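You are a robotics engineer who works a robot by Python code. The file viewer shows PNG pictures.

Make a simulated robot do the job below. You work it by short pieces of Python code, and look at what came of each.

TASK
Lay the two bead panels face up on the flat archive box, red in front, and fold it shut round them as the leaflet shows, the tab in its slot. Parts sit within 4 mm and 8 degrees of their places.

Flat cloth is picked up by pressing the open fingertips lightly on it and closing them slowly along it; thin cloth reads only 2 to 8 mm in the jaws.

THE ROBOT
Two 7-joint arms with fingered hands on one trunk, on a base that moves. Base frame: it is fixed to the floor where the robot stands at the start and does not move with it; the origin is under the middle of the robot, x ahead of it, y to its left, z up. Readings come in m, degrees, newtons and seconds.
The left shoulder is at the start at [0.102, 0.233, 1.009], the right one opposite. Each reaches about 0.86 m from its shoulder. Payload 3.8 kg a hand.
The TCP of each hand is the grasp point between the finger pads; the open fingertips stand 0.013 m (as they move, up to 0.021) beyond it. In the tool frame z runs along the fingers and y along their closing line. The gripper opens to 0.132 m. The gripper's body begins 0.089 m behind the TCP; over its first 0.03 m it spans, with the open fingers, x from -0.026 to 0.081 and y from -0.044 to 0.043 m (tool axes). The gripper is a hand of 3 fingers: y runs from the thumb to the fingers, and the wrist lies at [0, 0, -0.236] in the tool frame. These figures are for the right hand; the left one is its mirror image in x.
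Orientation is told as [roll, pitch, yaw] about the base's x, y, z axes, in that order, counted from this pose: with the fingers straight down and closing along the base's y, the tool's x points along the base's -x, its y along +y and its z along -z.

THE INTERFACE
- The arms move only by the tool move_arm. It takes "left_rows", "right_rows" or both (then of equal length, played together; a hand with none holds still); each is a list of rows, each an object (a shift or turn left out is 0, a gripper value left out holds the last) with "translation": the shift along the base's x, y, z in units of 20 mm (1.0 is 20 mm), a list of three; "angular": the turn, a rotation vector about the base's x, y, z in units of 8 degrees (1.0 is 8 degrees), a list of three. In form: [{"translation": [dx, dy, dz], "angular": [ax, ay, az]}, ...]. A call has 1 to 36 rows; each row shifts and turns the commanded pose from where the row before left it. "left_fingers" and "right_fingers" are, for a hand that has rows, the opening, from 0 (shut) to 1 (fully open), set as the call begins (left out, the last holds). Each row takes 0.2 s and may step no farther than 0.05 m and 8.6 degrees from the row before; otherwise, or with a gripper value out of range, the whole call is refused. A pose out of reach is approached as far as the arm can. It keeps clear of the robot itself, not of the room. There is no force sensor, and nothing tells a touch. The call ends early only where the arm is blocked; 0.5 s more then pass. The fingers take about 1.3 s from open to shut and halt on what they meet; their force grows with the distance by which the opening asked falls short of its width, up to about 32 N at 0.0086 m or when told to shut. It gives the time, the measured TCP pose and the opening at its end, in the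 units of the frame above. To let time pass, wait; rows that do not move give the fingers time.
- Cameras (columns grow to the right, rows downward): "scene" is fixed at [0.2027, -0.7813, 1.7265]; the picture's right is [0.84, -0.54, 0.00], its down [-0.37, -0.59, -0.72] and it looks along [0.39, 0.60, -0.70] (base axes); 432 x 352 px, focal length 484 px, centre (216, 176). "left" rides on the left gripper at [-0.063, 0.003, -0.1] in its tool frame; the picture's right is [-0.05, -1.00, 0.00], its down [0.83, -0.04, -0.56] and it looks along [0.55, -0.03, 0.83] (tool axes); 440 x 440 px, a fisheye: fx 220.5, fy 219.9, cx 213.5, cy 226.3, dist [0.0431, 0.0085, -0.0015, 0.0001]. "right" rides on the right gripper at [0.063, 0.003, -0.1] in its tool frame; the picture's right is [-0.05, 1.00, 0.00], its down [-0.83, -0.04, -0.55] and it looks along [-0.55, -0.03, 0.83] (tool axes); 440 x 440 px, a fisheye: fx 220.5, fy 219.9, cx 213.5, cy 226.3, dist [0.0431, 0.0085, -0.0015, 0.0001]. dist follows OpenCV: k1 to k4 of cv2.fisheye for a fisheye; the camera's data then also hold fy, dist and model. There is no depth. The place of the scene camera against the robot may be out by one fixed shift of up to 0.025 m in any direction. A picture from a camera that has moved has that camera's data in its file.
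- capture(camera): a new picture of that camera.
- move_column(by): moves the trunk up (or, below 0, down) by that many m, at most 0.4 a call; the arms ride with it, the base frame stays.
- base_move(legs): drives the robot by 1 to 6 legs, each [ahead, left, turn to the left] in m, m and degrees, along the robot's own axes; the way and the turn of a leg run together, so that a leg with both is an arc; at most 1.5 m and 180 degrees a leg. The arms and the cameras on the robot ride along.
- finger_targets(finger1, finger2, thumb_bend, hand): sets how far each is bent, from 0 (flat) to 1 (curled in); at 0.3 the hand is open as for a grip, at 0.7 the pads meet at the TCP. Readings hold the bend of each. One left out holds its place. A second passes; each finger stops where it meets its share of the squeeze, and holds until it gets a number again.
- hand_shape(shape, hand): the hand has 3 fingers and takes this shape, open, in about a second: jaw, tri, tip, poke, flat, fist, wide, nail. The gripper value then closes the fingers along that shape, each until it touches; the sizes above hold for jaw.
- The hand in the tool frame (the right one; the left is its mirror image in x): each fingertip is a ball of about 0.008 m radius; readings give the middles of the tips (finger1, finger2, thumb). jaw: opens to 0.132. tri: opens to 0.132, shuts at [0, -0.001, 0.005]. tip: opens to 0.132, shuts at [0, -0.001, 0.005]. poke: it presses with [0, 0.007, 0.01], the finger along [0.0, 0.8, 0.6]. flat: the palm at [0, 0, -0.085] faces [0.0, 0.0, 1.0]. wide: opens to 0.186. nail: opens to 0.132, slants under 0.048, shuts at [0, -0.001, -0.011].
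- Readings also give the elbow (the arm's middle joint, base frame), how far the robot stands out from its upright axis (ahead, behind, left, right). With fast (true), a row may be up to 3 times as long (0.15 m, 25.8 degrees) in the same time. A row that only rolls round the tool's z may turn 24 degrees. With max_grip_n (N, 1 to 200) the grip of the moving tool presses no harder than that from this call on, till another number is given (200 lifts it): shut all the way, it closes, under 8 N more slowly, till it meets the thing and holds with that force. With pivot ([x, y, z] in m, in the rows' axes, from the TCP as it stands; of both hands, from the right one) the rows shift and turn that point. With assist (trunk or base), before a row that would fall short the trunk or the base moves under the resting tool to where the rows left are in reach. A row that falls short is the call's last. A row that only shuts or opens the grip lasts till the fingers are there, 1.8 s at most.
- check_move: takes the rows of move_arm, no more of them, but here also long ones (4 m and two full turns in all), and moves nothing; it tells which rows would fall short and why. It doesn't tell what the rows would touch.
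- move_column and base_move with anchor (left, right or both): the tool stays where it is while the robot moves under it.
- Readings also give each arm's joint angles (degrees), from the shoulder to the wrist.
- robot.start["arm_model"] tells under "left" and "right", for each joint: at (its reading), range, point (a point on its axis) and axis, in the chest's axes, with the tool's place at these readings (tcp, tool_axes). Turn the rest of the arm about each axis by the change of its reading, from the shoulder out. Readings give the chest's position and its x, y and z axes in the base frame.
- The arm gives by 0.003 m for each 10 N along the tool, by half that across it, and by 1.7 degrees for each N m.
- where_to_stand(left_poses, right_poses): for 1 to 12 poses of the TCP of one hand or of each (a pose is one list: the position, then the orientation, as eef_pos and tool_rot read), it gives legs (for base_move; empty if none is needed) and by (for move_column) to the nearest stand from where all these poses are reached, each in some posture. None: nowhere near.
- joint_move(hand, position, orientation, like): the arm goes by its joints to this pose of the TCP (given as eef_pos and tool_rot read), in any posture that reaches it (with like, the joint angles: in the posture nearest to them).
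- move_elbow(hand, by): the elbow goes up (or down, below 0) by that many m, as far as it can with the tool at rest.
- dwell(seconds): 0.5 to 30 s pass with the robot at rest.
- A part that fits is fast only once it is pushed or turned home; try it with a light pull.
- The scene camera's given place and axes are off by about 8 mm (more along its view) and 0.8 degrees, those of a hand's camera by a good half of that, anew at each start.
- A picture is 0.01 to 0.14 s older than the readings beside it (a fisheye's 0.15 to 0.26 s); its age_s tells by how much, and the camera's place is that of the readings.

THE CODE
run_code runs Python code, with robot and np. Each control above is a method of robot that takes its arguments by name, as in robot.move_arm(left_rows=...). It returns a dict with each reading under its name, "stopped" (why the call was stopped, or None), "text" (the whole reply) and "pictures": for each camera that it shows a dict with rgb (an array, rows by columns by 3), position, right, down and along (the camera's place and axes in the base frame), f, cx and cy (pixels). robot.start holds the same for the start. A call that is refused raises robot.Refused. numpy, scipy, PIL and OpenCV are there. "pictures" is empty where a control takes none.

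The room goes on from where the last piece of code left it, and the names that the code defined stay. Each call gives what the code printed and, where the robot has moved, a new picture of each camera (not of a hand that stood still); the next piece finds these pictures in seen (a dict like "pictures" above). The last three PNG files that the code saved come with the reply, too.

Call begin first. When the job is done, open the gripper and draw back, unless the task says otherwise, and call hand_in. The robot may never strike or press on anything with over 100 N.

Request:
begin()

```text
The code runs in /workdir/runs/start0.
t: 0.0
left_eef_pos: [0.4255, 0.1089, 0.9929]
left_tool_rot: [0.0, 0.0, 0.0]
left_finger_gap: 0.1318
left_shape: jaw
left_bend: [0.3, 0.3, 0.3]
left_fingertips: [[-0.0121, 0.0742, 0.0053], [0.0124, 0.0737, 0.0051], [0.0002, -0.0745, 0.0043]]
left_joint angles: [127.4, 58.8, -49.4, 108.5, -66.1, 115.2, -3.4]
left_elbow: [0.3803, 0.3708, 1.0962]
right_eef_pos: [0.4038, -0.1724, 0.9943]
right_tool_rot: [0.1, 0.0, -0.1]
right_finger_gap: 0.1319
right_shape: jaw
right_bend: [0.3, 0.3, 0.3]
right_fingertips: [[0.0118, 0.0736, 0.005], [-0.0113, 0.0747, 0.005], [-0.0001, -0.075, 0.0042]]
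right_joint angles: [124.4, 71.1, -46.1, 115.8, 118.9, -115.2, -7.2]
right_elbow: [0.3454, -0.4291, 1.0918]
trunk travel left (down, up): [-0.3, 0.182]
robot x, y, heading: [-0.0018, -0.0029, -0.1]
stands out: [0.513, 0.289, 0.443, 0.504]
chest position: [0.0555, 0.0007, 1.0014]
chest axes: [[0.8433, 0.0, -0.5375], [0.0, 1.0, 0.0], [0.5375, 0.0, 0.8433]]
at 0 s; pictures: scene, right, left
```

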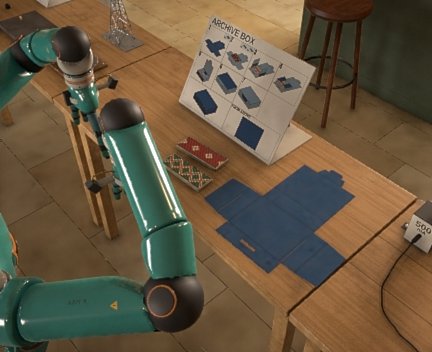

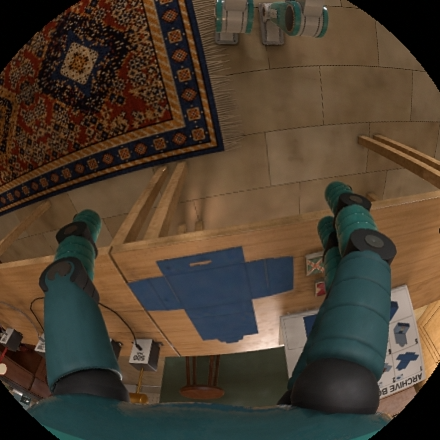

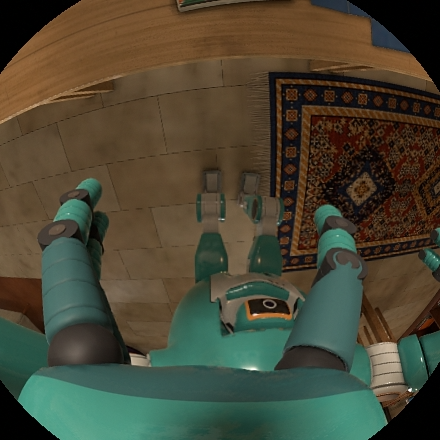

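```python
from PIL import Image
import cv2, json
print(robot.start.keys())
for k,v in robot.start['pictures'].items():
    print(k,{a:(b if a!='rgb' else b.shape) for a,b in v.items()})
print(robot.start['text'])
print(robot.start['arm_model'])
s=robot.start['pictures']['scene']['rgb']
Image.fromarray(s).resize((1296,1056),Image.LANCZOS).save('scene_big.png')
Image.fromarray(s[5:175,170:325]).resize((155*7,170*7),Image.LANCZOS).save('leaf.png')
```

```text
dict_keys(['stopped', 'text', 't', 'left_eef_pos', 'left_tool_rot', 'left_finger_gap', 'left_shape', 'left_bend', 'left_fingertips', 'left_joint angles', 'left_elbow', 'right_eef_pos', 'right_tool_rot', 'right_finger_gap', 'right_shape', 'right_bend', 'right_fingertips', 'right_joint angles', 'right_elbow', 'trunk travel left (down, up)', 'robot x, y, heading', 'stands out', 'chest position', 'chest axes', 'pictures', 'arm_model'])
scene {'position': array([ 0.2027, -0.7813,  1.7265]), 'right': array([ 0.8431, -0.5378,  0.    ]), 'down': array([-0.3749, -0.5877, -0.717 ]), 'along': array([ 0.3855,  0.6045, -0.6971]), 'f': 483.6, 'cx': 216.0, 'cy': 176.0, 'age_s': 0.025, 'rgb': (352, 432, 3)}
right {'position': array([ 0.341 , -0.17  ,  1.0953]), 'right': array([ 5.430e-02,  9.985e-01, -3.000e-04]), 'down': array([ 0.8304, -0.045 ,  0.5554]), 'along': array([ 0.5546, -0.0304, -0.8315]), 'f': 220.5, 'cx': 213.5, 'cy': 226.3, 'fy': 219.9, 'dist': array([ 0.0431,  0.0085, -0.0015,  0.0001]), 'model': 'fisheye', 'age_s': 0.22, 'rgb': (440, 440, 3)}
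left {'position': array([0.4871, 0.1127, 1.0938]), 'right': array([ 0.052 , -0.9986,  0.0014]), 'down': array([-0.8307, -0.0425,  0.5552]), 'along': array([-0.5543, -0.0301, -0.8318]), 'f': 220.5, 'cx': 213.5, 'cy': 226.3, 'fy': 219.9, 'dist': array([ 0.0431,  0.0085, -0.0015,  0.0001]), 'model': 'fisheye', 'age_s': 0.19, 'rgb': (440, 440, 3)}
t: 0.0
left_eef_pos: [0.4255, 0.1089, 0.9929]
left_tool_rot: [0.0, 0.0, 0.0]
left_finger_gap: 0.1318
left_shape: jaw
left_bend: [0.3, 0.3, 0.3]
left_fingertips: [[-0.0121, 0.0742, 0.0053], [0.0124, 0.0737, 0.0051], [0.0002, -0.0745, 0.0043]]
left_joint angles: [127.4, 58.8, -49.4, 108.5, -66.1, 115.2, -3.4]
left_elbow: [0.3803, 0.3708, 1.0962]
right_eef_pos: [0.4038, -0.1724, 0.9943]
right_tool_rot: [0.1, 0.0, -0.1]
right_finger_gap: 0.1319
right_shape: jaw
right_bend: [0.3, 0.3, 0.3]
right_fingertips: [[0.0118, 0.0736, 0.005], [-0.0113, 0.0747, 0.005], [-0.0001, -0.075, 0.0042]]
right_joint angles: [124.4, 71.1, -46.1, 115.8, 118.9, -115.2, -7.2]
right_elbow: [0.3454, -0.4291, 1.0918]
trunk travel left (down, up): [-0.3, 0.182]
robot x, y, heading: [-0.0018, -0.0029, -0.1]
stands out: [0.513, 0.289, 0.443, 0.504]
chest position: [0.0555, 0.0007, 1.0014]
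chest axes: [[0.8433, 0.0, -0.5375], [0.0, 1.0, 0.0], [0.5375, 0.0, 0.8433]]
{'left': {'at': [127.39, 58.84, -49.36, 108.52, -66.13, 115.16, -3.35], 'range': [[-66.0, 170.0], [-23.0, 147.0], [-147.0, 147.0], [2.0, 144.0], [-164.0, 164.0], [-115.0, 115.0], [-172.0, 172.0]], 'point': [[0.02, 0.1739, 0.0], [0.0362, 0.2332, 0.0313], [0.0936, 0.2817, 0.0922], [0.2278, 0.3715, 0.2527], [0.227, 0.2921, 0.3131], [0.1899, 0.1092, 0.3914], [0.2194, 0.1092, 0.345]], 'axis': [[0.0, -0.9553, -0.2955], [-0.6072, -0.2348, 0.7591], [-0.5937, -0.5008, -0.6298], [0.8046, -0.3644, -0.4688], [0.1836, 0.9035, -0.3872], [0.8419, 0.0588, 0.5364], [-0.5373, 0.0001, 0.8434]], 'slides': [False, False, False, False, False, False, False], 'tcp': [0.3168, 0.1092, 0.1921], 'tool_axes': [[-0.8434, -0.0003, -0.5373], [-0.0002, 1.0, -0.0002], [0.5373, -0.0001, -0.8434]]}, 'right': {'at': [124.43, 71.07, -46.1, 115.76, 118.86, -115.17, -7.21], 'range': [[-66.0, 170.0], [-23.0, 147.0], [-147.0, 147.0], [2.0, 144.0], [-164.0, 164.0], [-115.0, 115.0], [-172.0, 172.0]], 'point': [[0.02, -0.1739, 0.0], [0.0368, -0.2335, 0.0305], [0.0839, -0.2986, 0.0844], [0.1962, -0.4307, 0.2319], [0.1977, -0.3545, 0.2962], [0.171, -0.1728, 0.3812], [0.2006, -0.1728, 0.3348]], 'axis': [[0.0, -0.9553, 0.2955], [0.5653, -0.2438, -0.788], [0.4862, -0.6733, 0.5571], [-0.8694, -0.3084, 0.386], [-0.132, 0.8978, 0.4202], [0.8367, -0.1264, 0.5329], [0.5372, 0.0001, -0.8435]], 'slides': [False, False, False, False, False, False, False], 'tcp': [0.298, -0.1728, 0.1818], 'tool_axes': [[-0.8435, 0.0009, -0.5372], [0.0007, 1.0, 0.0005], [0.5372, 0.0001, -0.8435]]}}
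at 0 s; pictures: scene_big.png, leaf.png
```

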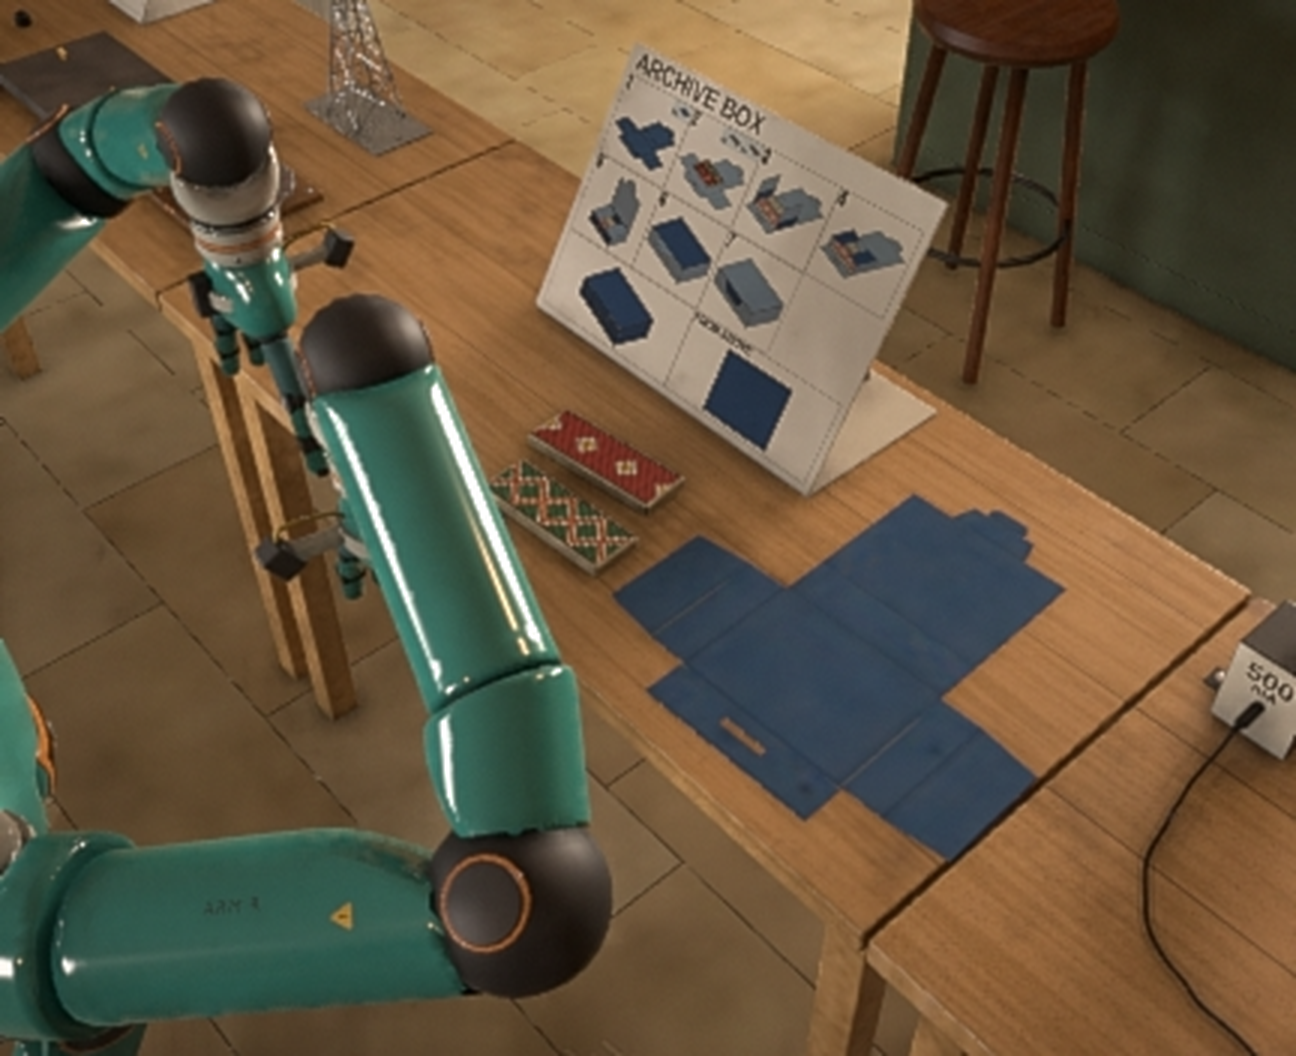

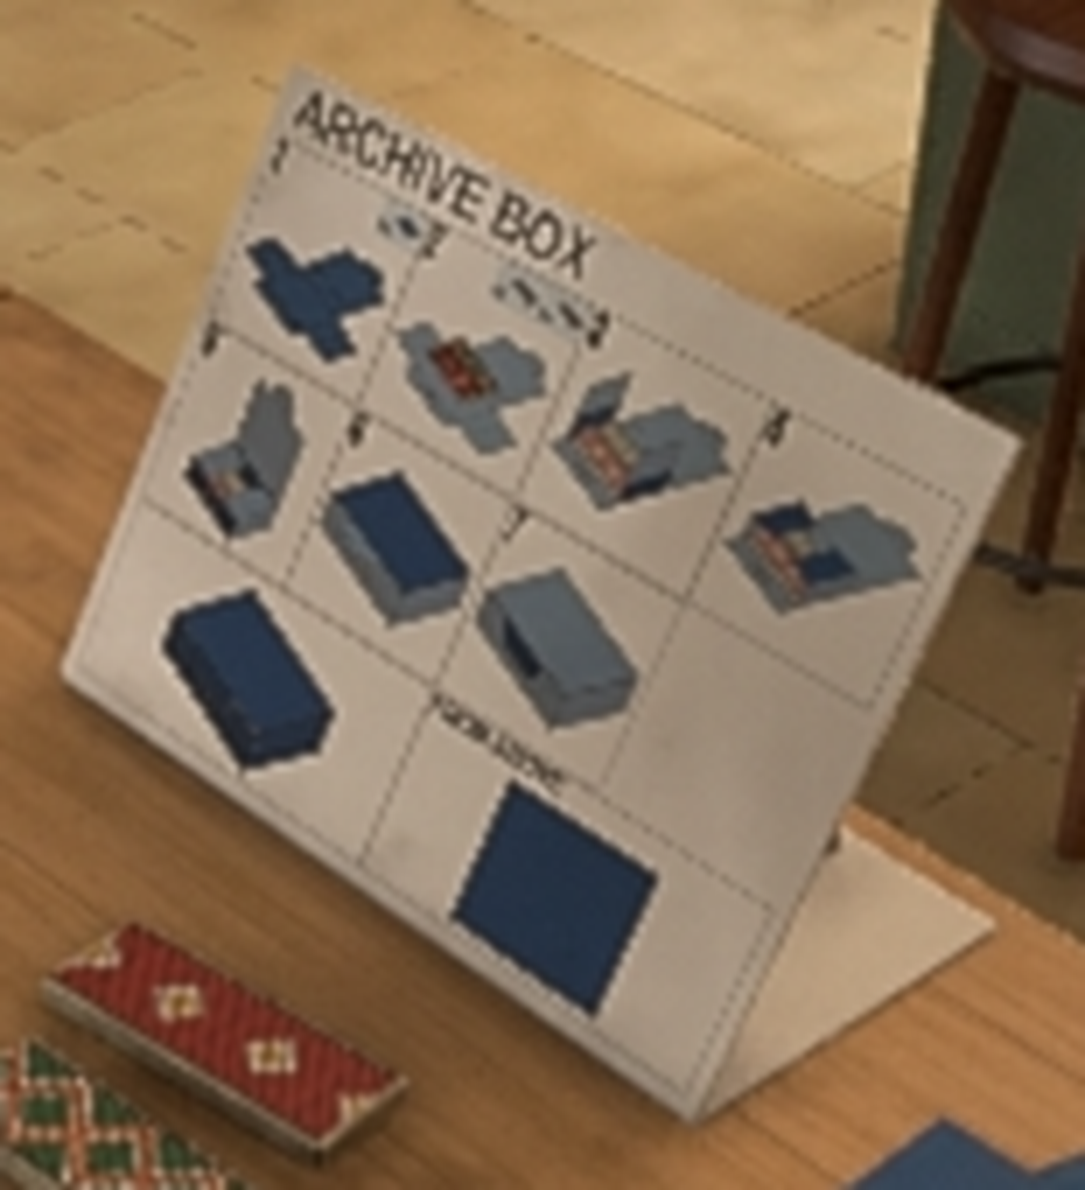

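```python
from scipy.spatial.transform import Rotation as Rot
from scipy.optimize import least_squares
R0=np.diag([-1.,1.,-1.])
def rpy2R(rpy): return Rot.from_euler('xyz',rpy,degrees=True).as_matrix()@R0
def R2rpy(R): return Rot.from_matrix(R@R0.T).as_euler('xyz',degrees=True)
def camR(c): return np.array([c['right'],c['down'],c['along']],float)
def ray(c,u,v):
    if c.get('model')=='fisheye':
        x=(u-c['cx'])/c['f']; y=(v-c['cy'])/c['fy']; td=np.hypot(x,y); k=c['dist']; t=td
        for _ in range(20): t=td/(1+k[0]*t**2+k[1]*t**4+k[2]*t**6+k[3]*t**8)
        d=np.array([np.sin(t)*x/max(td,1e-9),np.sin(t)*y/max(td,1e-9),np.cos(t)])
    else:
        d=np.array([(u-c['cx'])/c['f'],(v-c['cy'])/c['f'],1.]); d/=np.linalg.norm(d)
    d=camR(c).T@d
    return np.array(c['position'],float),d/np.linalg.norm(d)
def proj(c,P):
    P=np.asarray(P,float); q=(P-c['position'])@camR(c).T
    if c.get('model')=='fisheye':
        r=np.hypot(q[...,0],q[...,1]); t=np.arctan2(r,q[...,2]); k=c['dist']
        td=t*(1+k[0]*t**2+k[1]*t**4+k[2]*t**6+k[3]*t**8); r=np.maximum(r,1e-12)
        return np.stack([c['cx']+c['f']*td*q[...,0]/r,c['cy']+c['fy']*td*q[...,1]/r],-1)
    return np.stack([c['cx']+c['f']*q[...,0]/q[...,2],c['cy']+c['f']*q[...,1]/q[...,2]],-1)
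def onz(c,u,v,z):
    o,d=ray(c,u,v); return o+d*(z-o[2])/d[2]
def tri(obs):
    A=np.zeros((3,3));b=np.zeros(3)
    rs=[ray(*o) for o in obs]
    for o,d in rs:
        M=np.eye(3)-np.outer(d,d);A+=M;b+=M@o
    p=np.linalg.solve(A,b)
    return p,[float(np.linalg.norm(np.cross(p-o,d))) for o,d in rs]
np.set_printoptions(precision=4,suppress=True,linewidth=160)
P0=robot.start['pictures']
S=P0['scene'];Rr=P0['right']
for a,b in [((216.5,230),(241,247)),((269,273),(157,262)),((354,196.5),(203,340)),((304.5,165),(258,332)),((205,199),(293,256)),((315,286),(128,283))]:
    print(tri([(S,*a),(Rr,*b)]))
Image.fromarray(Rr['rgb'][200:400,100:440]).resize((340*4,800),Image.LANCZOS).save('r.png')
```

```text
(array([ 0.6175, -0.1277,  0.7717]), [0.009061200498358873, 0.009061200498358771])
(array([ 0.6511, -0.301 ,  0.7704]), [0.009253479607017905, 0.009253479607018092])
(array([ 0.9934, -0.2322,  0.7714]), [0.010369002588212944, 0.01036900258821286])
(array([ 0.968 , -0.0602,  0.7649]), [0.010669524705176327, 0.010669524705176306])
(array([ 0.6569, -0.0124,  0.7608]), [0.007783620261607451, 0.007783620261607572])
(array([ 0.717 , -0.3872,  0.772 ]), [0.00995779539506241, 0.009957795395062318])
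at 0 s; pictures: r.png
```

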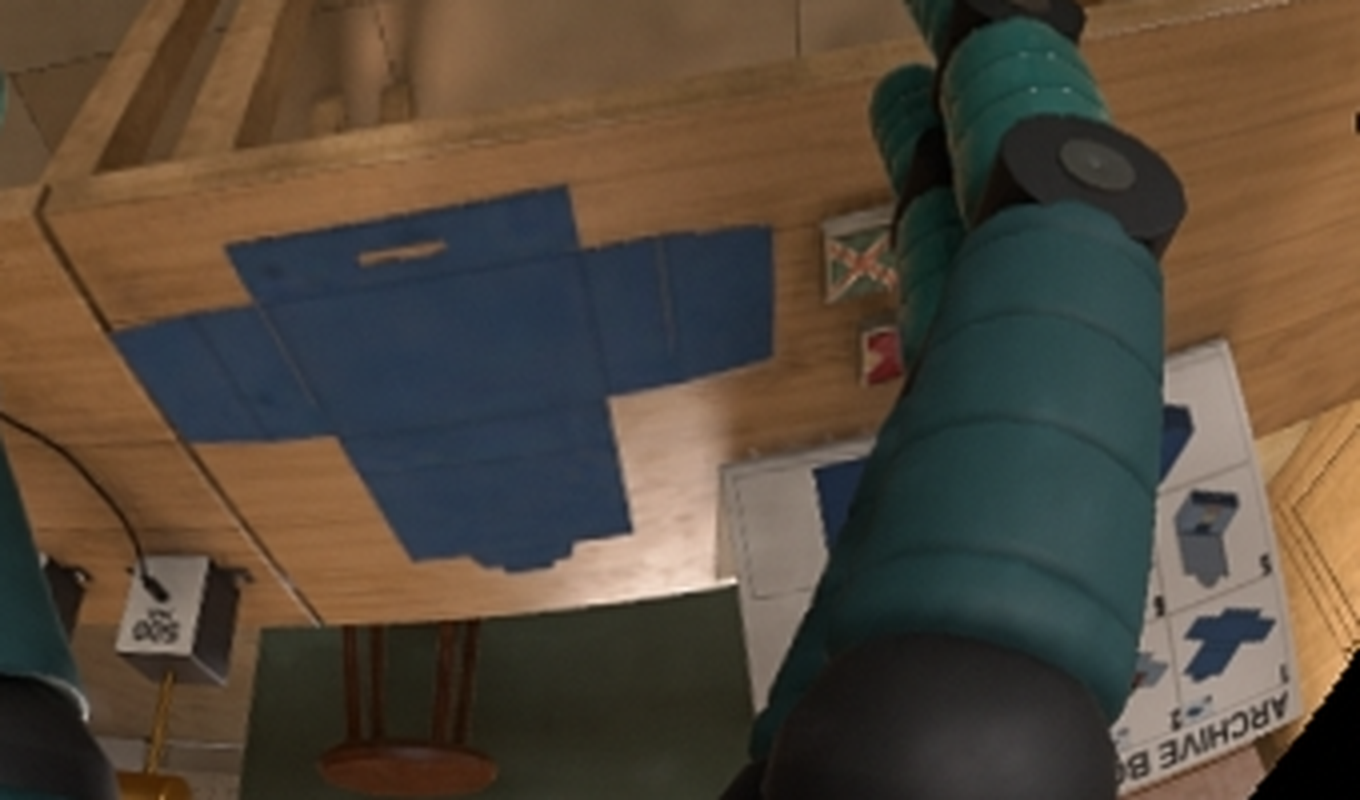

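```python
for n,p in dict(leafL=(179.5,101),leafR=(269,164),red1=(176,145),red2=(216,168),red3=(228,160),red4=(189,137),g2=(198,189),g3=(212,180),g4=(175,153),tedge1=(288,313),tedge2=(52,98),tback=(415,198)).items():
    print(n,onz(S,*p,0.765))
print(tri([(S,269,164),(Rr,280,316)]),tri([(S,179.5,101),(Rr,406,285)]),tri([(S,212,15),(Rr,424,379)]))
state={'r':robot.start}
def upd(r):
    state['r']=r
    if r.get('stopped'): print('STOPPED:',r['stopped'])
    return r
def pose(h):
    r=state['r']; return np.array(r[h+'_eef_pos']),rpy2R(r[h+'_tool_rot'])
def mkrows(p0,Ra,p1,Rb,step=0.03,astep=7,n=None):
    dp=np.asarray(p1,float)-p0; rv=Rot.from_matrix(Rb@Ra.T).as_rotvec(degrees=True)
    if n is None: n=max(1,int(np.ceil(np.linalg.norm(dp)/step)),int(np.ceil(np.linalg.norm(rv)/astep)))
    return [{'translation':(dp/n/0.02).tolist(),'angular':(rv/n/8).tolist()} for _ in range(n)]
print(robot.where_to_stand(right_poses=[[0.72,-0.2,0.78,0,0,0],[1.0,-0.15,0.78,0,0,0],[0.62,-0.2,0.78,0,0,0]],left_poses=[[0.72,0.1,0.78,0,0,0],[0.72,-0.1,0.78,0,0,0]])['text'])
```

```text
leafL [0.8263 0.4269 0.765 ]
leafR [0.8923 0.0115 0.765 ]
red1 [0.7045 0.2326 0.765 ]
red2 [0.7523 0.0806 0.765 ]
red3 [0.8007 0.0906 0.765 ]
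red4 [0.7572 0.2443 0.765 ]
g2 [0.6645 0.0357 0.765 ]
g3 [0.7162 0.0449 0.765 ]
g4 [0.684 0.202 0.765]
tedge1 [ 0.6351 -0.399   0.765 ]
tedge2 [0.4674 0.6766 0.765 ]
tback [ 1.1453 -0.3116  0.765 ]
(array([ 0.8815, -0.0049,  0.7676]), [0.011548810769062043, 0.011548810769062109]) (array([0.8349, 0.4365, 0.7521]), [0.004699516590922807, 0.004699516590922739]) (array([0.9659, 0.4296, 1.0313]), [0.005954171781703676, 0.005954171781703419])
legs: [[0.375, 0.0, 0.0], [0.0, 0.0, -15.0]]
by: -0.1
at 0 s; pictures: scene
```

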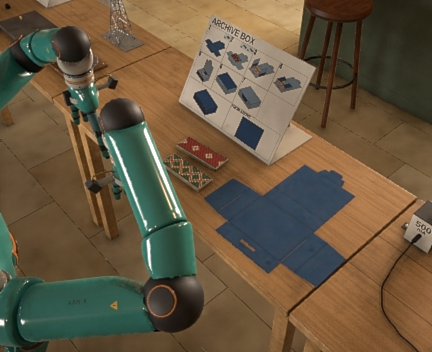

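```python
L=P0['left']
print('toes',onz(L,212,171,0.02),onz(L,250,172,0.02),onz(Rr,228,43,0.02))
print('knee',tri([(L,211,203),(Rr,308,18)]),tri([(L,264,205),(Rr,235,15)]))
print('table leg',onz(Rr,160,168,0),onz(Rr,181,163,0),onz(Rr,362,137,0))
p,R=pose('left')
print(robot.check_move(left_rows=mkrows(p,R,[0.55,0.17,1.0],rpy2R([0,-85,9])))['text'])
```

```text
toes [0.1102 0.0991 0.02  ] [ 0.1172 -0.096   0.02  ] [ 0.1041 -0.0944  0.02  ]
knee (array([0.1119, 0.1064, 0.4064]), [0.014249903200242763, 0.01424990320024281]) (array([ 0.0991, -0.0976,  0.3647]), [0.009082452828100164, 0.009082452828100177])
table leg [ 0.6883 -0.4701  0.    ] [ 0.6706 -0.3556  0.    ] [0.5265 0.6343 0.    ]
left hand would fall short: row 11, 12, 13 (row 11: joint 4, 6 at its end (1 is at the shoulder); short by 0.008 m and 6.0 degrees; another posture of the arm reaches the last pose; with assist the robot looks for a place from which the rows are in reach)
left fingertips at the last pose, as now bent (base frame): [[0.545, 0.244, 1.011], [0.543, 0.244, 0.987], [0.566, 0.097, 1.0]]
at 0 s; pictures: scene
```

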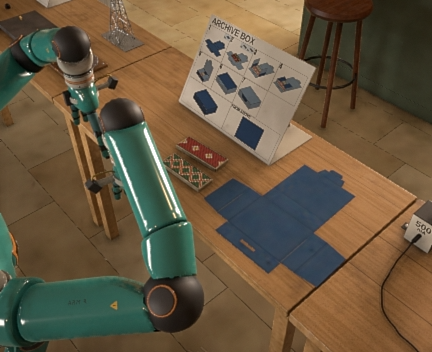

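```python
r=upd(robot.base_move(legs=[[0.25,-0.15,0],[0,0,10]]))
print(r['text'])
```

```text
t: 2.9
left_eef_pos: [0.6494, 0.0308, 0.9934]
left_tool_rot: [0.0, 0.1, 9.8]
left_finger_gap: 0.1318
left_shape: jaw
left_bend: [0.3, 0.3, 0.3]
left_fingertips: [[-0.0121, 0.0742, 0.0053], [0.0124, 0.0737, 0.0051], [0.0002, -0.0745, 0.0043]]
left_joint angles: [127.4, 58.8, -49.4, 108.5, -66.1, 115.1, -3.4]
left_elbow: [0.5603, 0.2808, 1.0881]
right_eef_pos: [0.6771, -0.2496, 0.995]
right_tool_rot: [0.1, 0.1, 9.8]
right_finger_gap: 0.1319
right_shape: jaw
right_bend: [0.3, 0.3, 0.3]
right_fingertips: [[0.0118, 0.0736, 0.005], [-0.0113, 0.0747, 0.005], [-0.0001, -0.075, 0.0042]]
right_joint angles: [124.4, 71.1, -46.1, 115.7, 118.9, -115.2, -7.2]
right_elbow: [0.662, -0.5149, 1.0923]
trunk travel left (down, up): [-0.3, 0.182]
robot x, y, heading: [0.2499, -0.1449, 9.8]
stands out: [0.513, 0.289, 0.442, 0.504]
chest position: [0.3036, -0.1391, 1.002]
chest axes: [[0.8308, 0.1438, -0.5376], [-0.1705, 0.9854, 0.0002], [0.5298, 0.0915, 0.8432]]
at 3 s; pictures: scene, right, left
```

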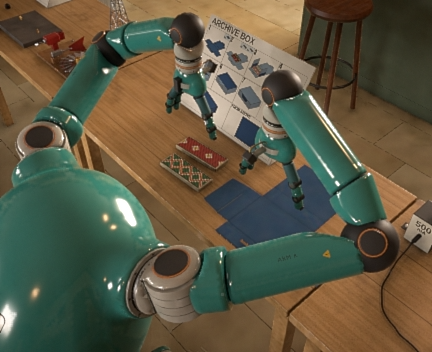

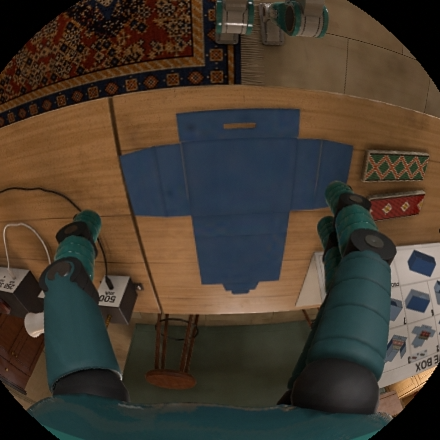

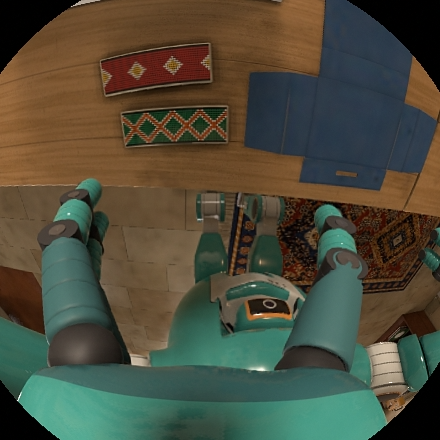

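```python
P1=dict(seen)
def rows_to(h,p1,R1,step=0.03,astep=7,n=None):
    p,R=pose(h)
    if R1 is None: R1=R
    elif np.shape(R1)==(3,): R1=rpy2R(R1)
    return mkrows(p,R,p1,R1,step,astep,n)
def chk(h,p1,R1=None,**k):
    t=robot.check_move(**{h+'_rows':rows_to(h,p1,R1,**k)})['text']; print(t); return t
def go(h,p1,R1=None,f=None,step=0.03,astep=7,n=None,quiet=False,**kw):
    rows=rows_to(h,p1,R1,step,astep,n)
    while rows:
        a={h+'_rows':rows[:36]}; rows=rows[36:]
        if f is not None: a[h+'_fingers']=f
        r=upd(robot.move_arm(**a,**kw))
        if r['stopped']: break
    if not quiet: print(h,np.array(r[h+'_eef_pos']),r[h+'_tool_rot'],'gap',r[h+'_finger_gap'],'err',np.array(r[h+'_eef_pos'])-p1)
    return r
chk('left',[0.79,0.2,0.94],[0,-70,9])
```

```text
every row is in reach
left fingertips at the last pose, as now bent (base frame): [[0.787, 0.275, 0.949], [0.779, 0.274, 0.926], [0.806, 0.127, 0.938]]
at 3 s; pictures: scene
```

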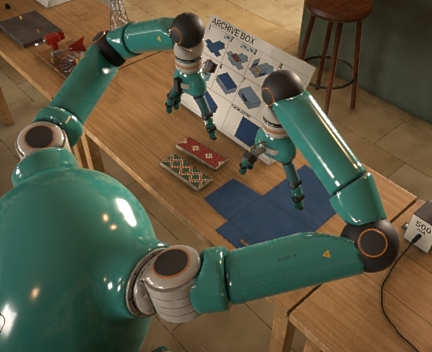

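```python
r=go('left',[0.79,0.2,0.94],[0,-70,9])
c=robot.capture(camera='left')['pictures']['left']
Image.fromarray(c['rgb']).resize((1320,1320),Image.LANCZOS).save('l.png')
```

```text
left [0.7897 0.2019 0.94  ] [-0.1, -70.2, 9.4] gap 0.1318 err [-0.0003  0.0019  0.    ]
at 5 s; pictures: scene, left, l.png
```

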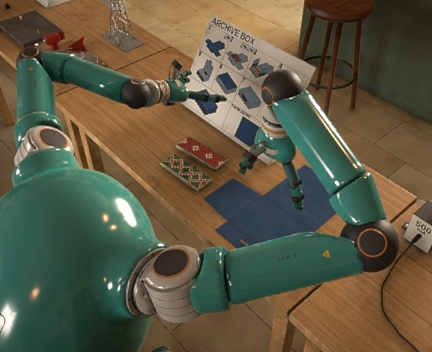

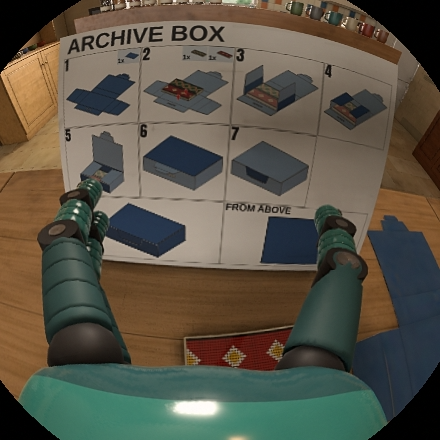

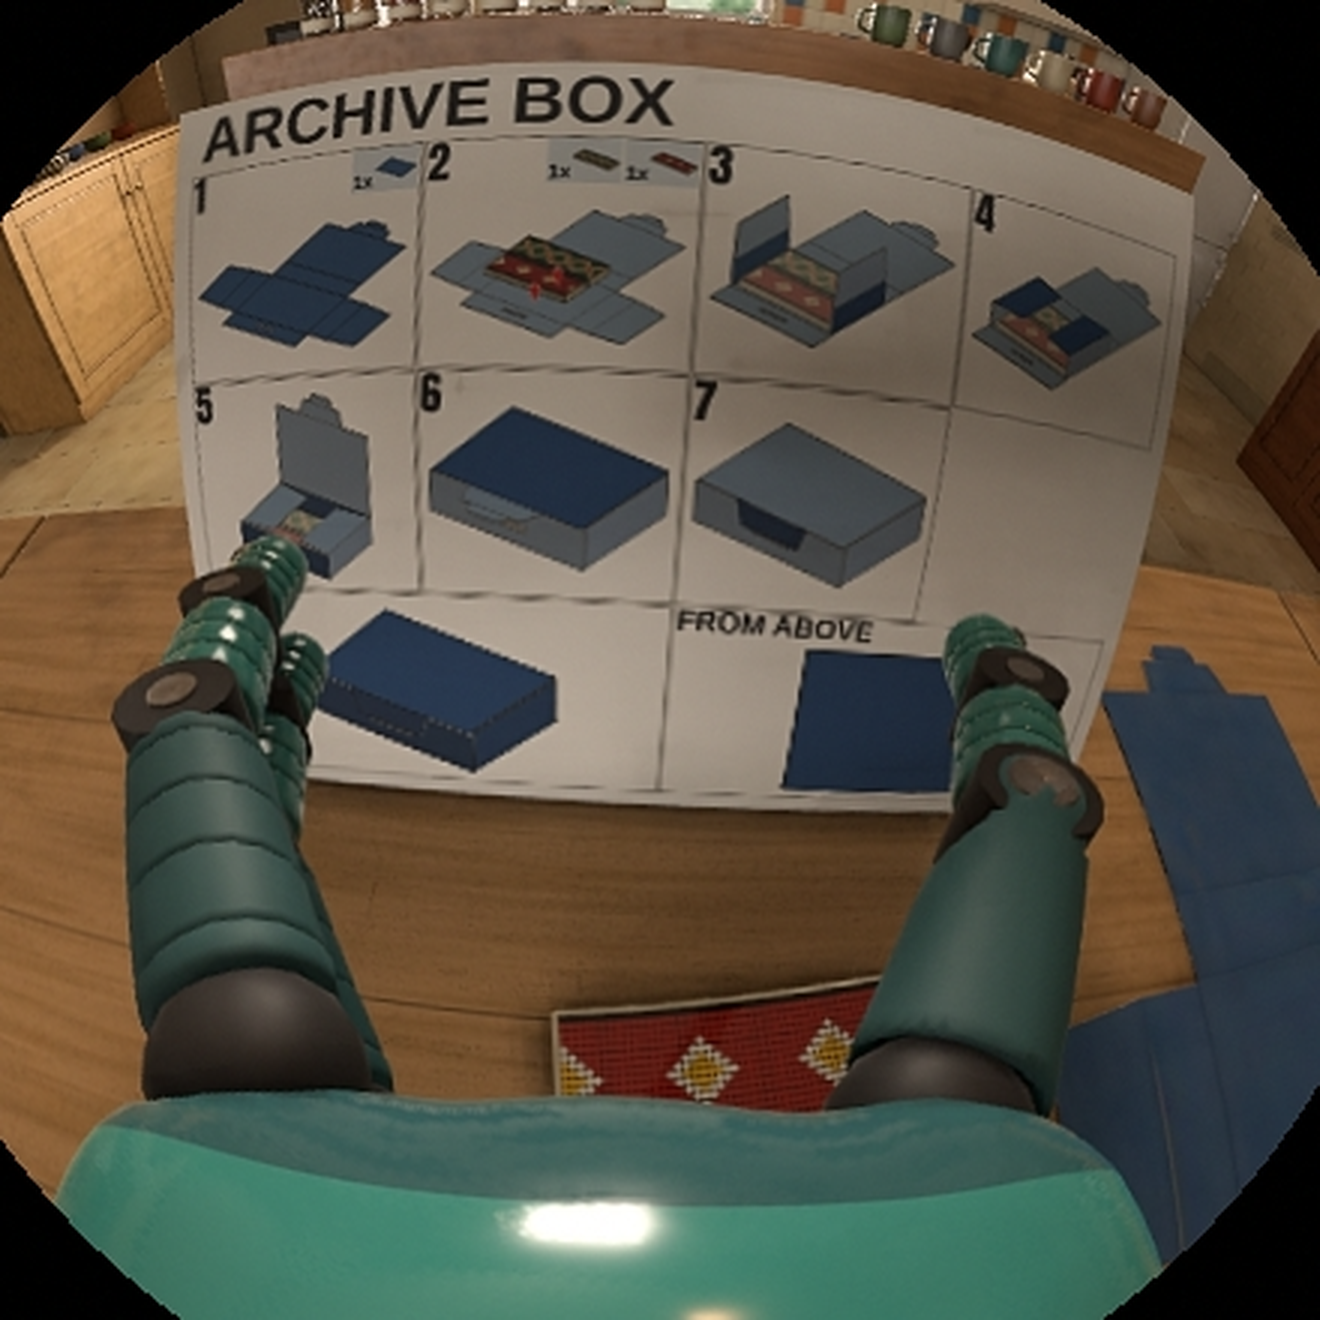

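```python
def crop(c,x0,y0,x1,y1,k,name,gamma=1.0):
    im=c['rgb'] if isinstance(c,dict) else c
    im=im[y0:y1,x0:x1]
    if gamma!=1: im=(255*(im/255.)**gamma).astype(np.uint8)
    Image.fromarray(im).resize(((x1-x0)*k,(y1-y0)*k),Image.BICUBIC).save(name)
def cap(n): return robot.capture(camera=n)['pictures'][n]
r=go('left',[0.84,0.29,0.91],[0,-70,9])
c=cap('left'); crop(c,60,0,400,260,4,'l.png',0.7)
r=go('left',[0.86,0.15,0.91],[0,-70,9])
c=cap('left'); crop(c,40,0,380,260,4,'l2.png',0.7)
```

```text
left [0.8404 0.2914 0.9091] [0.0, -70.2, 8.8] gap 0.1318 err [ 0.0004  0.0014 -0.0009]
left [0.859  0.1478 0.9107] [-0.1, -69.6, 8.9] gap 0.1318 err [-0.001  -0.0022  0.0007]
at 8 s; pictures: scene, left, l.png, l2.png
```

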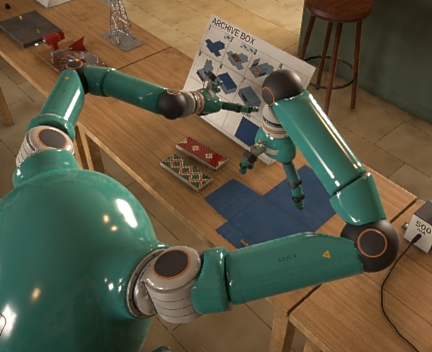

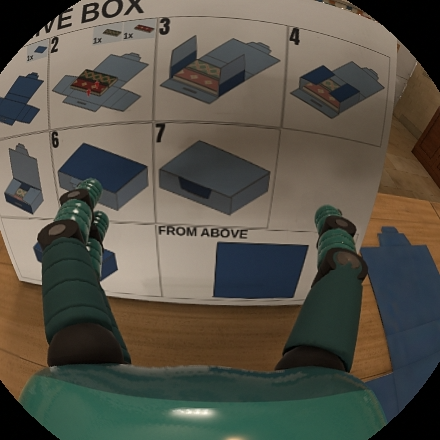

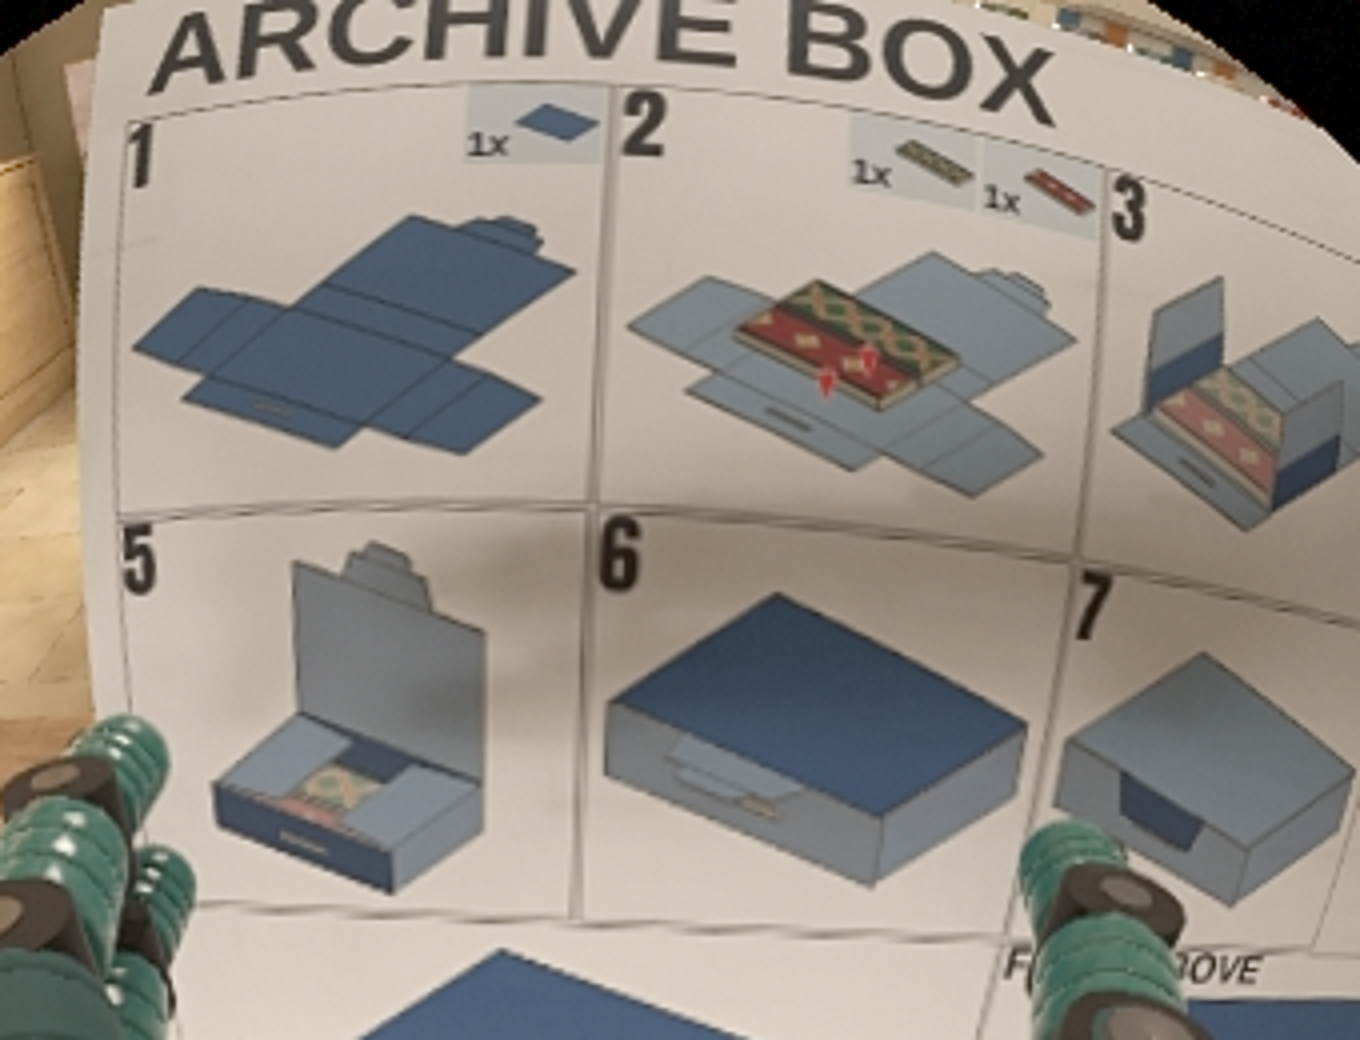

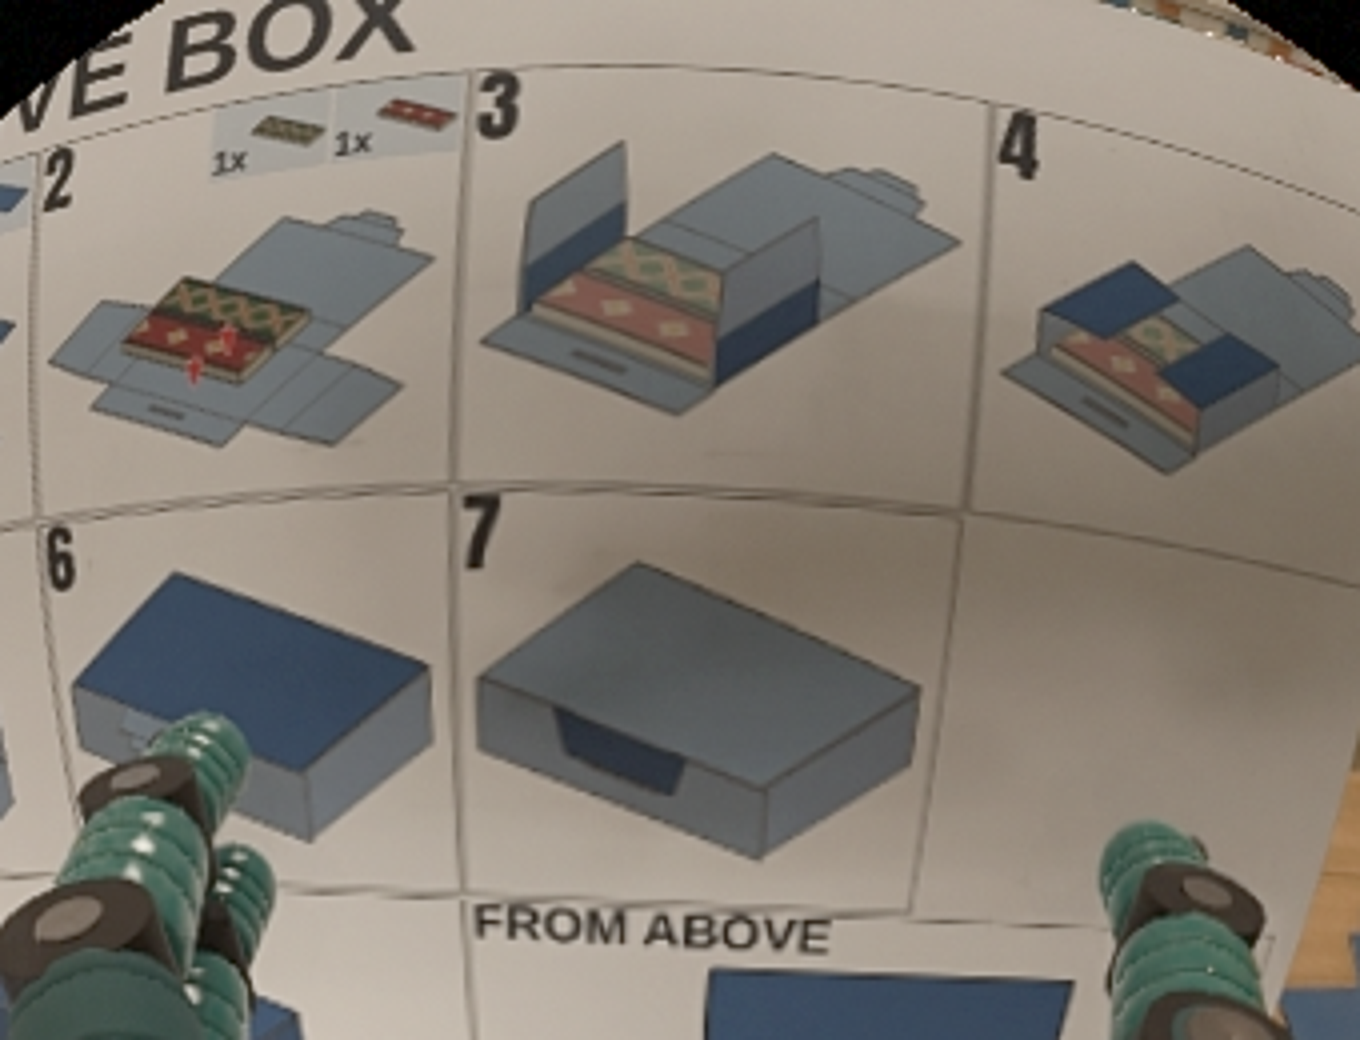

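```python
views=[]
def snap(h,tag=''):
    r=robot.dwell(seconds=0.5); upd(r)
    r=robot.capture(camera=h); c=dict(r['pictures'][h]); c['hand']=h; c['tag']=tag
    c['p'],c['R']=pose(h); c['read']=state['r']
    views.append(c); return c
go('left',[0.76,0.15,0.94],[0,-60,9])
for p,o in [([0.70,0.13,0.88],[0,-20,10]),([0.68,0.10,0.86],[0,0,-25]),([0.70,0.08,0.90],[0,-30,-40]),([0.68,0.16,0.92],[15,-10,35]),([0.72,0.10,0.95],[-20,-20,0])]:
    t=robot.check_move(left_rows=rows_to('left',p,o))['text']
    if 'every row' in t:
        go('left',p,o); snap('left')
    else: print(t)
ims=[v['rgb'] for v in views]
Image.fromarray(np.hstack(ims[:3])).save('a.png')
Image.fromarray(np.hstack(ims[3:])).save('b.png')
```

```text
left [0.7595 0.1489 0.9403] [0.1, -60.0, 8.9] gap 0.1318 err [-0.0005 -0.0011  0.0003]
left [0.7025 0.131  0.8803] [0.2, -20.1, 10.2] gap 0.1318 err [0.0025 0.001  0.0003]
left [0.6792 0.098  0.859 ] [-0.3, -0.1, -25.1] gap 0.1318 err [-0.0008 -0.002  -0.001 ]
left [0.7007 0.0815 0.8992] [0.2, -29.8, -40.4] gap 0.1318 err [ 0.0007  0.0015 -0.0008]
left [0.6813 0.1601 0.9213] [15.1, -10.2, 35.1] gap 0.1318 err [0.0013 0.0001 0.0013]
left [0.7204 0.1001 0.9503] [-20.2, -20.0, 0.1] gap 0.1318 err [0.0004 0.0001 0.0003]
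at 22 s; pictures: scene, left, a.png, b.png
```

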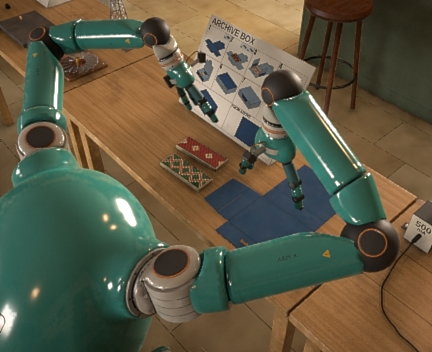

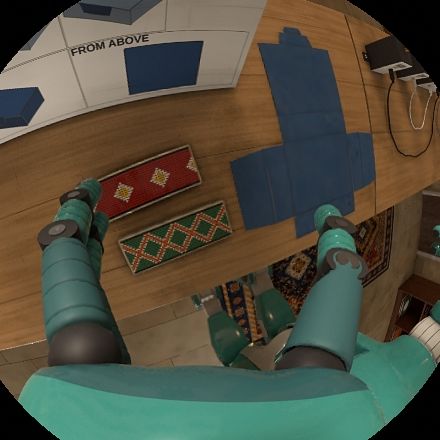

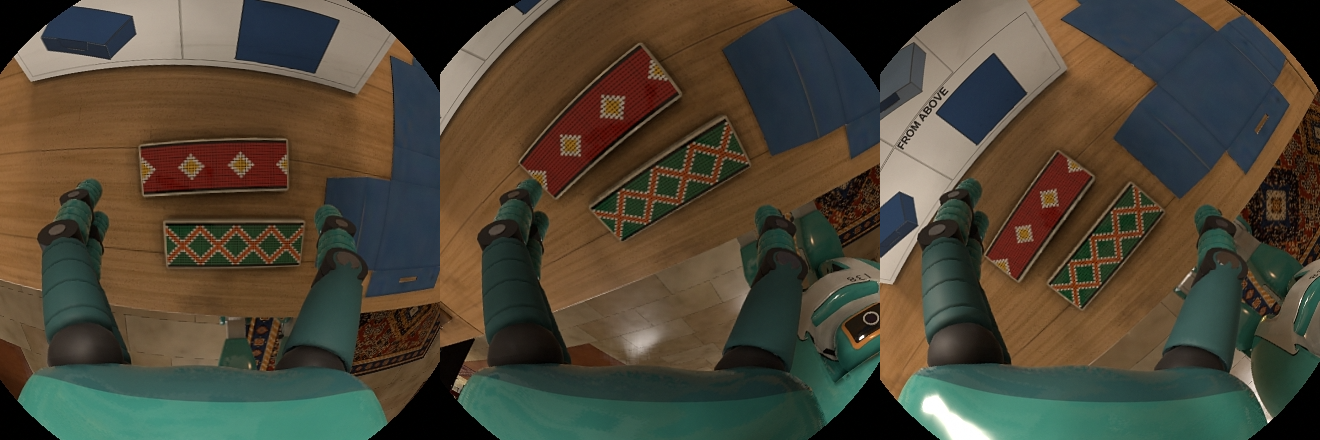

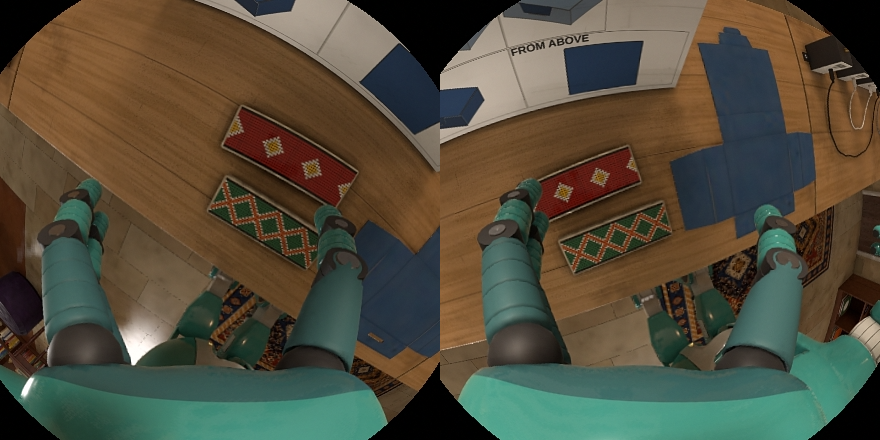

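```python
go('left',[0.66,0.25,0.97],[0,-20,10])
n0=len(views)
for p,o in [([0.72,-0.2,0.92],[0,5,10]),([0.70,-0.2,0.86],[0,10,10]),([0.80,-0.18,0.86],[0,0,10]),([0.74,-0.2,0.88],[0,0,55]),([0.72,-0.08,0.88],[0,0,80]),([0.72,-0.22,0.90],[10,0,-25]),([0.70,-0.02,0.90],[10,0,30])]:
    t=robot.check_move(right_rows=rows_to('right',p,o))['text']
    if 'every row' in t:
        go('right',p,o); snap('right')
    else: print(p,o,t)
ims=[v['rgb'] for v in views[n0:]]
def mosaic(ims,name,nc=3):
    ims=list(ims)
    while len(ims)%nc: ims.append(np.zeros_like(ims[0]))
    Image.fromarray(np.vstack([np.hstack(ims[i:i+nc]) for i in range(0,len(ims),nc)])).save(name)
mosaic(ims,'a.png')
```

```text
left [0.6577 0.2522 0.9707] [-0.1, -19.9, 10.0] gap 0.1318 err [-0.0023  0.0022  0.0007]
right [ 0.7196 -0.1995  0.9184] [-0.4, 4.7, 9.8] gap 0.1319 err [-0.0004  0.0005 -0.0016]
right [ 0.7015 -0.2005  0.8592] [0.2, 10.3, 10.3] gap 0.1319 err [ 0.0015 -0.0005 -0.0008]
right [ 0.7977 -0.1797  0.8601] [0.1, 0.0, 9.7] gap 0.1319 err [-0.0023  0.0003  0.0001]
right [ 0.7423 -0.1988  0.8798] [-0.3, 0.0, 55.2] gap 0.1319 err [ 0.0023  0.0012 -0.0002]
right [ 0.72   -0.0811  0.8811] [0.1, 0.3, 80.1] gap 0.1319 err [ 0.     -0.0011  0.0011]
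right [ 0.7201 -0.2203  0.8999] [10.3, -0.2, -25.1] gap 0.1319 err [ 0.0001 -0.0003 -0.0001]
right [ 0.6971 -0.0218  0.8975] [9.7, -0.1, 30.0] gap 0.1319 err [-0.0029 -0.0018 -0.0025]
at 39 s; pictures: scene, right, left, a.png
```

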